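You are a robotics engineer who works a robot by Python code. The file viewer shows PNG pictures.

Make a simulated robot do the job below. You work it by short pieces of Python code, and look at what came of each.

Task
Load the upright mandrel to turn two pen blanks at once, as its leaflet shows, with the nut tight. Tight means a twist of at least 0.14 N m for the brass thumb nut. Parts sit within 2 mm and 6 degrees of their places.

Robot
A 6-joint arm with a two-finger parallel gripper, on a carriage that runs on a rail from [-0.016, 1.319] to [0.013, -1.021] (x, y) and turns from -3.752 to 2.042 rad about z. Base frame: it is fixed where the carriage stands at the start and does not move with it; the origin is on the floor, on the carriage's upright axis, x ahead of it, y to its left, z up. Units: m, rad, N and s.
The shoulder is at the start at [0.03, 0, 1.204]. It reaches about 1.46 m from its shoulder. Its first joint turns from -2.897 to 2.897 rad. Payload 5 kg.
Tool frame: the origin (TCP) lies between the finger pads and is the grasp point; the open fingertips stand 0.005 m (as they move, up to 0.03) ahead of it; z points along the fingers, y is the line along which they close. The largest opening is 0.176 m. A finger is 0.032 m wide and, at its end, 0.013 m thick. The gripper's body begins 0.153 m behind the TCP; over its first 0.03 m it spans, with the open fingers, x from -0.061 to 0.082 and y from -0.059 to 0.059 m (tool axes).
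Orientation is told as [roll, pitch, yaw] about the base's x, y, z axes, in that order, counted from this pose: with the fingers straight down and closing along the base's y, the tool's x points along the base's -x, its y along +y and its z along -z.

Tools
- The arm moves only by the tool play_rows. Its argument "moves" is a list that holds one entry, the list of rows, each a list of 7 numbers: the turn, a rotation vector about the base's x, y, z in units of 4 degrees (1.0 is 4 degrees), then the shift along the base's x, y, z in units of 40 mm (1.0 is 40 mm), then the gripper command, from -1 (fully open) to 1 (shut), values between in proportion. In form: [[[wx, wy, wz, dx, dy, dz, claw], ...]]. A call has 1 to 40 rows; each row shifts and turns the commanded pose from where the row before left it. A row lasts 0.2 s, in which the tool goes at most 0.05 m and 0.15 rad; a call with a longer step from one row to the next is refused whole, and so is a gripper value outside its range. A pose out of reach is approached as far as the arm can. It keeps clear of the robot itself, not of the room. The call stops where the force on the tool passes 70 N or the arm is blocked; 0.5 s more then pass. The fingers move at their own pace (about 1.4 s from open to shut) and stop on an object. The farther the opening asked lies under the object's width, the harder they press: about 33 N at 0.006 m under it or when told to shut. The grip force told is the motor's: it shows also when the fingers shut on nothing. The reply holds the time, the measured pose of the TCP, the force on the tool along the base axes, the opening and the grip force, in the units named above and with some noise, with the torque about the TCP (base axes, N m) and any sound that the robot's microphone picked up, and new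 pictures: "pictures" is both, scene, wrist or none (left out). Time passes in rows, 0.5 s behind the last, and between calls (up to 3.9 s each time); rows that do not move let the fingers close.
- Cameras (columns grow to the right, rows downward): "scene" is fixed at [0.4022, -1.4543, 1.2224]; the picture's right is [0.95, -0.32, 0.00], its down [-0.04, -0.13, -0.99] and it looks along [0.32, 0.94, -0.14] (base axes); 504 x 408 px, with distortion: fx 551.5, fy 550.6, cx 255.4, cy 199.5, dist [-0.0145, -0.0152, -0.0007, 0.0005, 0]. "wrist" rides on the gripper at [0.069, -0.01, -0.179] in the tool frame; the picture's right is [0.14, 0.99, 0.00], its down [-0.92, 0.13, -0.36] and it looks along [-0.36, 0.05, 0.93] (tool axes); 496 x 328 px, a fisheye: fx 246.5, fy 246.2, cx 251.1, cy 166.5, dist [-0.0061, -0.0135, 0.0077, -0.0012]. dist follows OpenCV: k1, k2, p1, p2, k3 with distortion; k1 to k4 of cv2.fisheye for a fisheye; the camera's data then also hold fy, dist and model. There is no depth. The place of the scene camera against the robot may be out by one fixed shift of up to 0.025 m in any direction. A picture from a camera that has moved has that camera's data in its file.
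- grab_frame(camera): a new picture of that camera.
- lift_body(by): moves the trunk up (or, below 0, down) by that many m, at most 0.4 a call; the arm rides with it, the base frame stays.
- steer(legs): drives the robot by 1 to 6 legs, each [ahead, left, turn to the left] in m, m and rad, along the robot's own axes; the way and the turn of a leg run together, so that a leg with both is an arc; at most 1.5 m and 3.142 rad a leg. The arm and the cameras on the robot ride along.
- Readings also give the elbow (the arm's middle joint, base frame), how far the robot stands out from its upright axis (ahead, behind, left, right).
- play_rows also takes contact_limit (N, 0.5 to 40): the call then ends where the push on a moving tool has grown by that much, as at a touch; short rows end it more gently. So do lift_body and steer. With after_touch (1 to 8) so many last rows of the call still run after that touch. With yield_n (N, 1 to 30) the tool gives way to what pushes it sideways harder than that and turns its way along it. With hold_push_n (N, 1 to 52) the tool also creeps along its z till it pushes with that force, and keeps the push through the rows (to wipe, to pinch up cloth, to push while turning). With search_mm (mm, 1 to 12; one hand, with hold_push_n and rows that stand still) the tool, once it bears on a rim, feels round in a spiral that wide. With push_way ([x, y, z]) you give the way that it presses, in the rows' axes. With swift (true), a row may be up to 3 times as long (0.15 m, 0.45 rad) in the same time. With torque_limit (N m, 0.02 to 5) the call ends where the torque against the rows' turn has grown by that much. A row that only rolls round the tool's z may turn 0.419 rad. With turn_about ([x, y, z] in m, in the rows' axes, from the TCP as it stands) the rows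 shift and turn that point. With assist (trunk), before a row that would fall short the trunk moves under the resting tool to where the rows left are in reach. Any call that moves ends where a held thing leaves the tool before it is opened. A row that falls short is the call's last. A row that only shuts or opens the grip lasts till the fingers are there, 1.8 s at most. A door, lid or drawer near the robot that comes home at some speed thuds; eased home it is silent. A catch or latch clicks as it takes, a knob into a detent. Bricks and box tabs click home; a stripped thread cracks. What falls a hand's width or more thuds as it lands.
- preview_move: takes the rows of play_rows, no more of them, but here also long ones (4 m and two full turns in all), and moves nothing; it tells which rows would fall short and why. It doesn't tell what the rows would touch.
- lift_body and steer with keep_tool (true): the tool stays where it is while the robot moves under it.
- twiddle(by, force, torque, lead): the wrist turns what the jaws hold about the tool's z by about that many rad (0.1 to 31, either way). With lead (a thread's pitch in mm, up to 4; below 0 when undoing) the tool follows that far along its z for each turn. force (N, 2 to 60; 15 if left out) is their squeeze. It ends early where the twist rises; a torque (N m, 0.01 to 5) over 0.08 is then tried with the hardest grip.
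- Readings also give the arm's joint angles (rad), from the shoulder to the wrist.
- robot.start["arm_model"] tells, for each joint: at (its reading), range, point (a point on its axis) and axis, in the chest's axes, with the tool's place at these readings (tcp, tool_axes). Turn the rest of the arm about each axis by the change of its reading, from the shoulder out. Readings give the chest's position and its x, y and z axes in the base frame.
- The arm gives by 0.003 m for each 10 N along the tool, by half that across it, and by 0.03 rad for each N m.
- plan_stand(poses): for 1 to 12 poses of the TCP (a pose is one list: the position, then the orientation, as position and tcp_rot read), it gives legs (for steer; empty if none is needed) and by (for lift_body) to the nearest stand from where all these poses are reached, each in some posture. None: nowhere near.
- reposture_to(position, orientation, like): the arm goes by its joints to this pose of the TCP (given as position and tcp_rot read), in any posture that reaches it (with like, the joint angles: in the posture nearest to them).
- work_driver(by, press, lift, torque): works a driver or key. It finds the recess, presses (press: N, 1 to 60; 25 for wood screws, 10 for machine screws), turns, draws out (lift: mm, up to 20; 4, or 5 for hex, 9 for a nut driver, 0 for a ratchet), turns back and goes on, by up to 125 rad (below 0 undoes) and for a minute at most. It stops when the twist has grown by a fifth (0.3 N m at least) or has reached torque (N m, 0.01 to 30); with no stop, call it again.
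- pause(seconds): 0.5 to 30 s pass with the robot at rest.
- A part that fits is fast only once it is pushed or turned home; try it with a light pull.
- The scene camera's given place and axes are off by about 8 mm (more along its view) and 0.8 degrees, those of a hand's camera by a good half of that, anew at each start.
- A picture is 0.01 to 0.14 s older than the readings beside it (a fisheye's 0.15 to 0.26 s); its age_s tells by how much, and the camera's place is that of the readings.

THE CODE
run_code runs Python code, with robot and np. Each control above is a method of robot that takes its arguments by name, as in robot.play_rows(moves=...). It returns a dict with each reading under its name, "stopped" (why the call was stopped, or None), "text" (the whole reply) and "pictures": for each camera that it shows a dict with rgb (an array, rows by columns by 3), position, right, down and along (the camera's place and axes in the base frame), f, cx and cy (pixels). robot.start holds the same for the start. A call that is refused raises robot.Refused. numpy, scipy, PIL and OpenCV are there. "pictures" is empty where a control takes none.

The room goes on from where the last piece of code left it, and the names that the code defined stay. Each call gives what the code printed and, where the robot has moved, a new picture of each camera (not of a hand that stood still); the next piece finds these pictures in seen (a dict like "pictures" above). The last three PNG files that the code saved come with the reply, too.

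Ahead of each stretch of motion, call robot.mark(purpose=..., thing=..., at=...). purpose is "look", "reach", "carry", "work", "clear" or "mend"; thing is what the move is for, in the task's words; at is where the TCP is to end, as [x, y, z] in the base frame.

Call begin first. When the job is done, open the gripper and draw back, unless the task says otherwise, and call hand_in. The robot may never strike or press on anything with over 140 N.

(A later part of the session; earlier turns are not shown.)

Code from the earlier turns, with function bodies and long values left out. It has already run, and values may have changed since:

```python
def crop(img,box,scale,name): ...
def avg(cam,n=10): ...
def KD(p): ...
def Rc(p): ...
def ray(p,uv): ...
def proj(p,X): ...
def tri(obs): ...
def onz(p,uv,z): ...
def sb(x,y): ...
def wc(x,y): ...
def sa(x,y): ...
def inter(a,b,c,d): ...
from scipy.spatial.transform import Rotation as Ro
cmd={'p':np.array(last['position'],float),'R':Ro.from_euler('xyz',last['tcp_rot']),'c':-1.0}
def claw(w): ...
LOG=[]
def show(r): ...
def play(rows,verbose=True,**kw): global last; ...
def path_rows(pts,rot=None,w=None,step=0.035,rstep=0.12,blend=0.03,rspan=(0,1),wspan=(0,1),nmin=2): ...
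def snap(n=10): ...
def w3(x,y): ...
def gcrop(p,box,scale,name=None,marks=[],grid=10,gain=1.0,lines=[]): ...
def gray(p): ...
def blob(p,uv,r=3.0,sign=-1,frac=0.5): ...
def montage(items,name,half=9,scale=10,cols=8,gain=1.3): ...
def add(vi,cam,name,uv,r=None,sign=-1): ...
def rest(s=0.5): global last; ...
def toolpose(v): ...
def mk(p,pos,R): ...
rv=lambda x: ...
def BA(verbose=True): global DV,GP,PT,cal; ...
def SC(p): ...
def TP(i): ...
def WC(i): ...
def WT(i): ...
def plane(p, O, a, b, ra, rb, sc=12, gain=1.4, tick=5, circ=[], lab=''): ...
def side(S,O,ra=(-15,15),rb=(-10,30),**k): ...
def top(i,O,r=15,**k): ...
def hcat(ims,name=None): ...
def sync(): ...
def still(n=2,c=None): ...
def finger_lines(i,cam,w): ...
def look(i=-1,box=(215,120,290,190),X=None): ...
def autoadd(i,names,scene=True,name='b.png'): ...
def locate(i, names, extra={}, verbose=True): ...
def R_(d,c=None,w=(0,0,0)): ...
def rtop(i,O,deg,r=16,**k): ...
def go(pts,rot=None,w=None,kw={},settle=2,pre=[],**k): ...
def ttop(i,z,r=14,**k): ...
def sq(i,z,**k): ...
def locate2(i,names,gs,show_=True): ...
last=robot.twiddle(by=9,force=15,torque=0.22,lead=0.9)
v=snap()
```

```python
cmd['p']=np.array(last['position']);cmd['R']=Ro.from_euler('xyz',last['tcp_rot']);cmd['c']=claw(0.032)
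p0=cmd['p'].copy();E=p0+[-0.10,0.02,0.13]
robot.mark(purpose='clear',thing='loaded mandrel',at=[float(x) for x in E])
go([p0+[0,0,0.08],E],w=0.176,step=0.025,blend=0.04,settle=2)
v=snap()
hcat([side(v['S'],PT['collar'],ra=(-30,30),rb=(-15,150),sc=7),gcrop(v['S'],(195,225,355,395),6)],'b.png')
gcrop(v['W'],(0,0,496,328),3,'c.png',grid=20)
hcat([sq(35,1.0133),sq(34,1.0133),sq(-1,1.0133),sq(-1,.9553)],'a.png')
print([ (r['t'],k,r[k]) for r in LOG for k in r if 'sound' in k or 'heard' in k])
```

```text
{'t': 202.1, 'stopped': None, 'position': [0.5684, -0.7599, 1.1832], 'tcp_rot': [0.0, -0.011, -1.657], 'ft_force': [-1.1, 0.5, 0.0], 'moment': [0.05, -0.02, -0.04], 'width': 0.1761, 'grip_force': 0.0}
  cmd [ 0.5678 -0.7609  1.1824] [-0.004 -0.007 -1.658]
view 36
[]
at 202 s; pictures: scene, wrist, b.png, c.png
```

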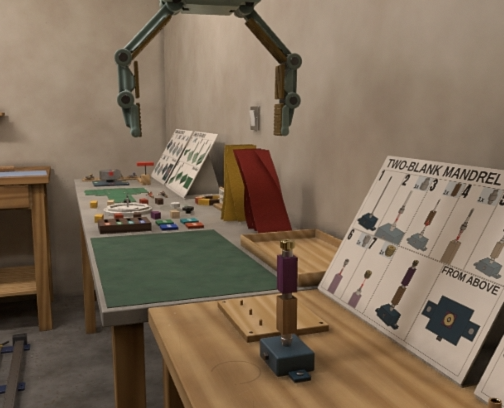

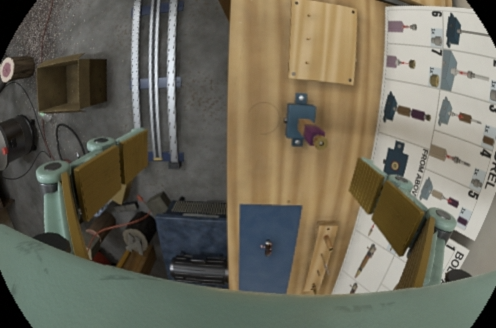

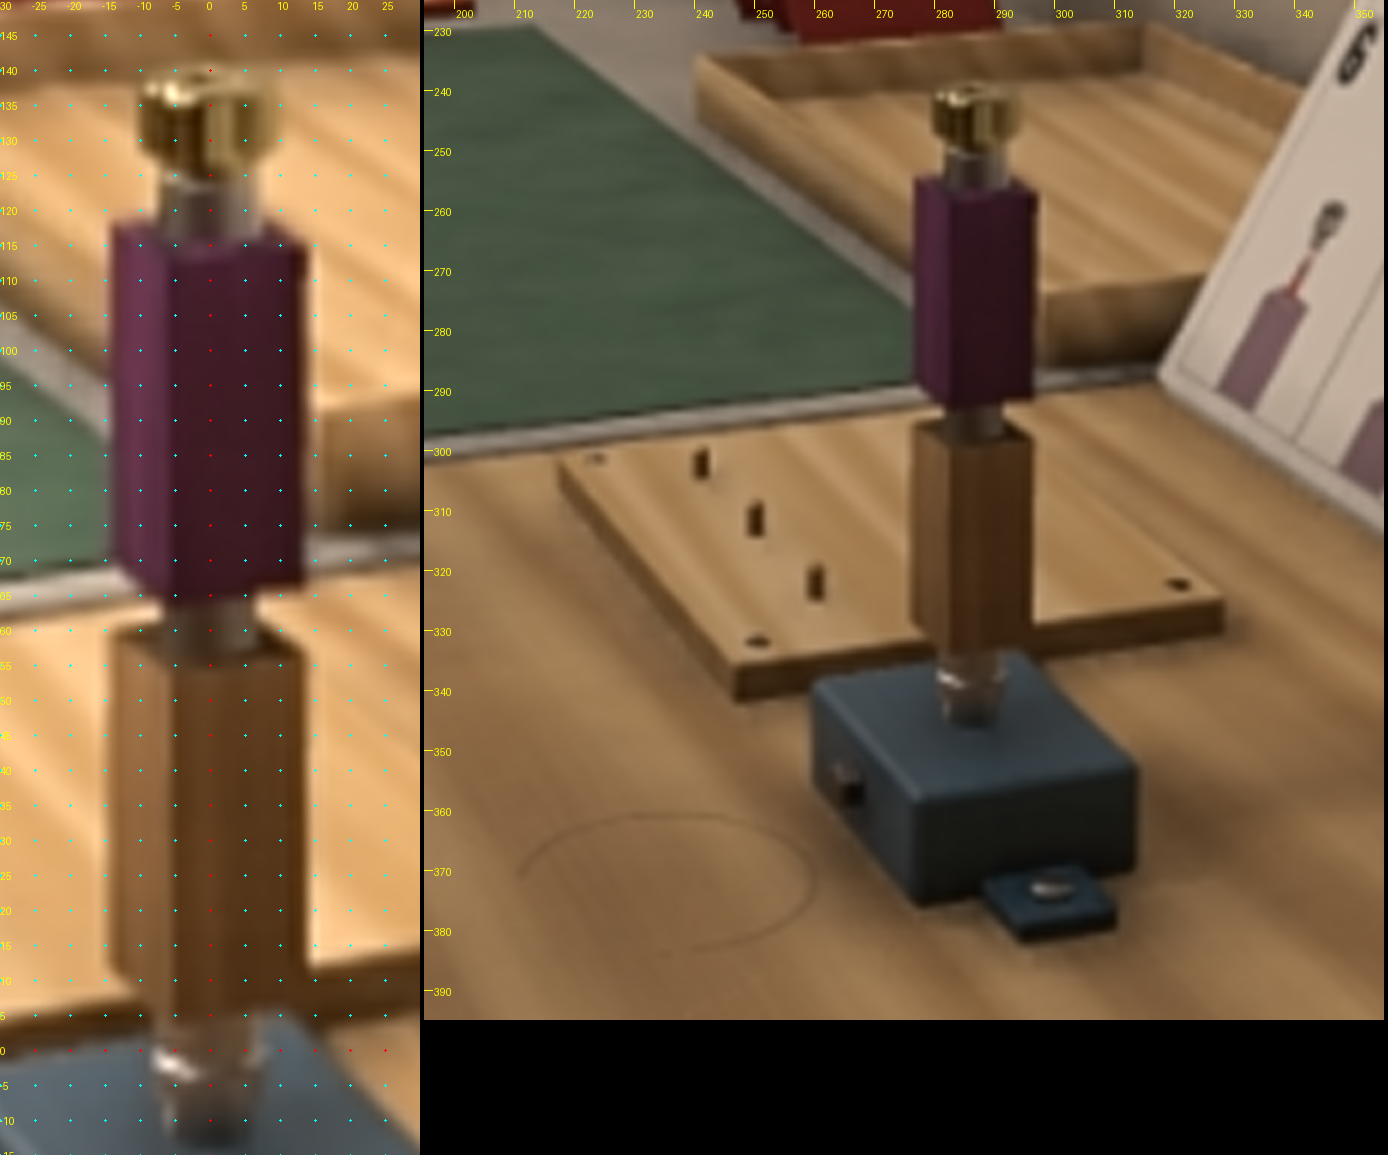

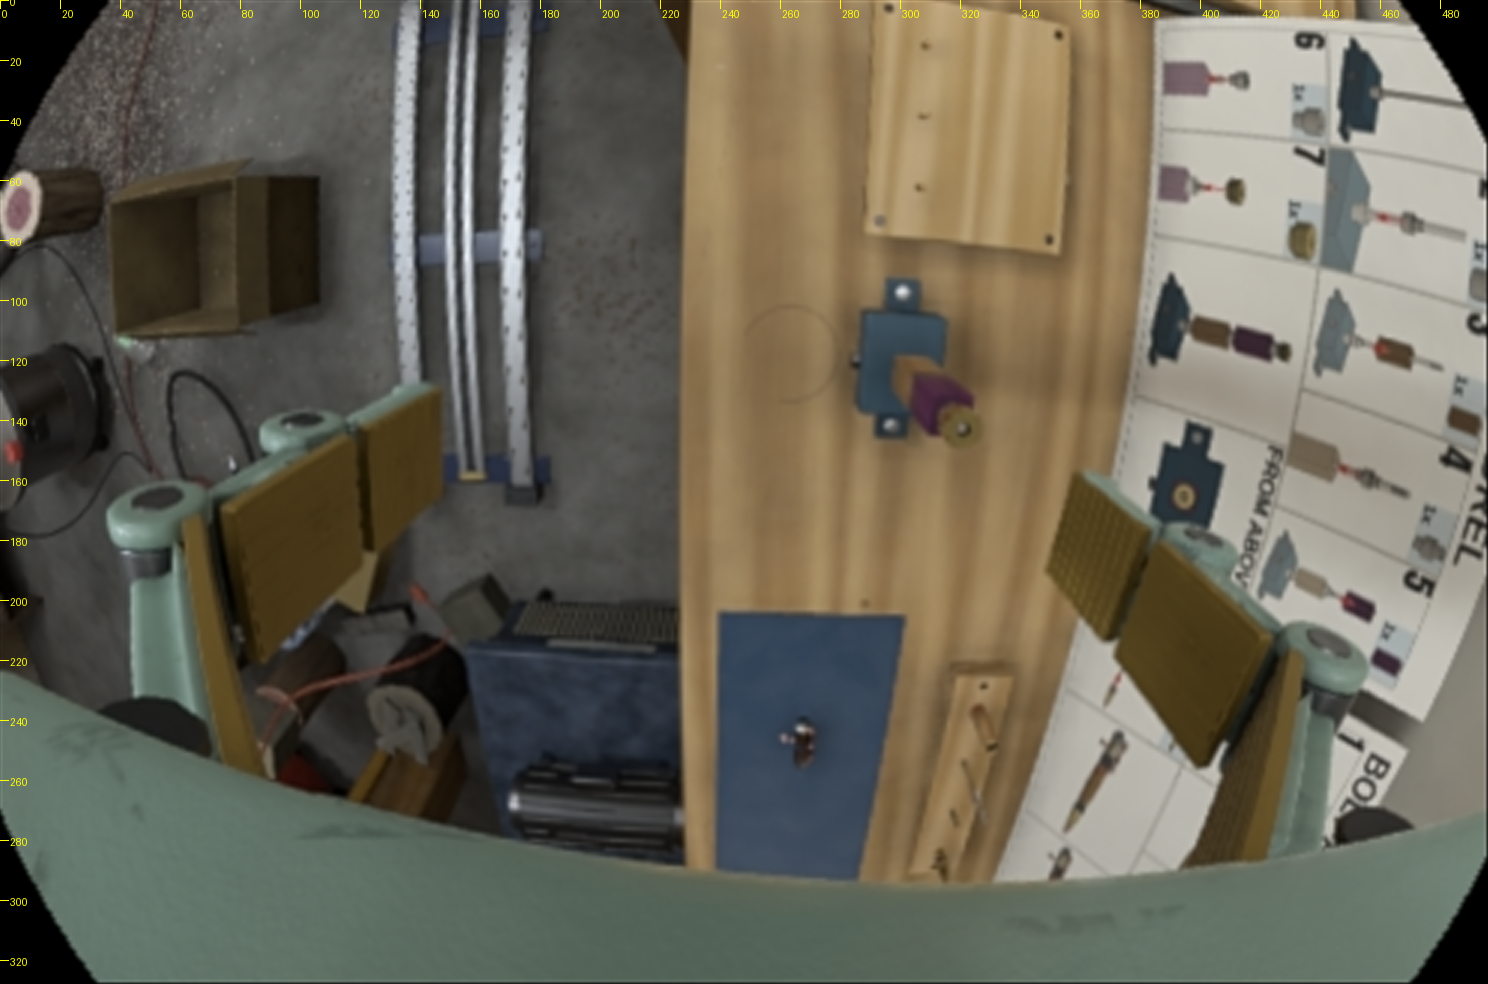

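View /workdir/runs/start0/a.png

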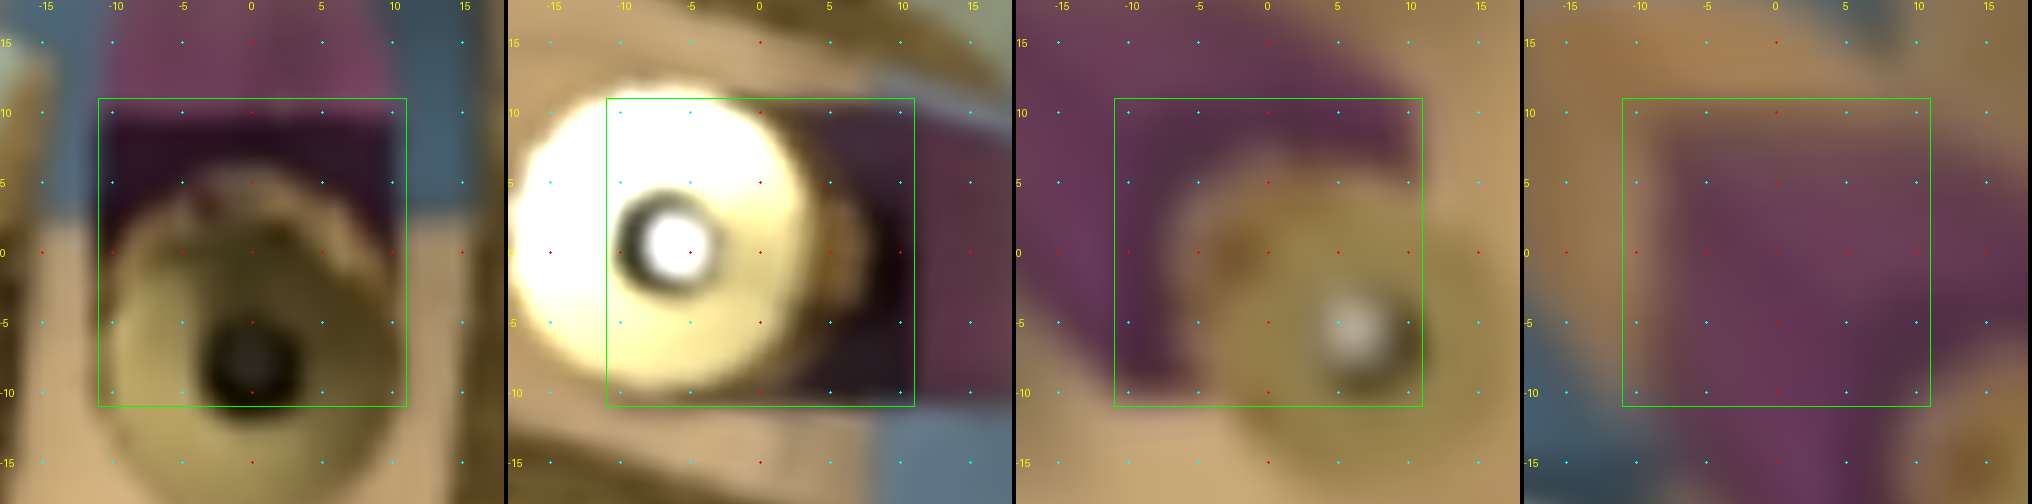

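Request:
hand_in()

```text
Handed in.
```

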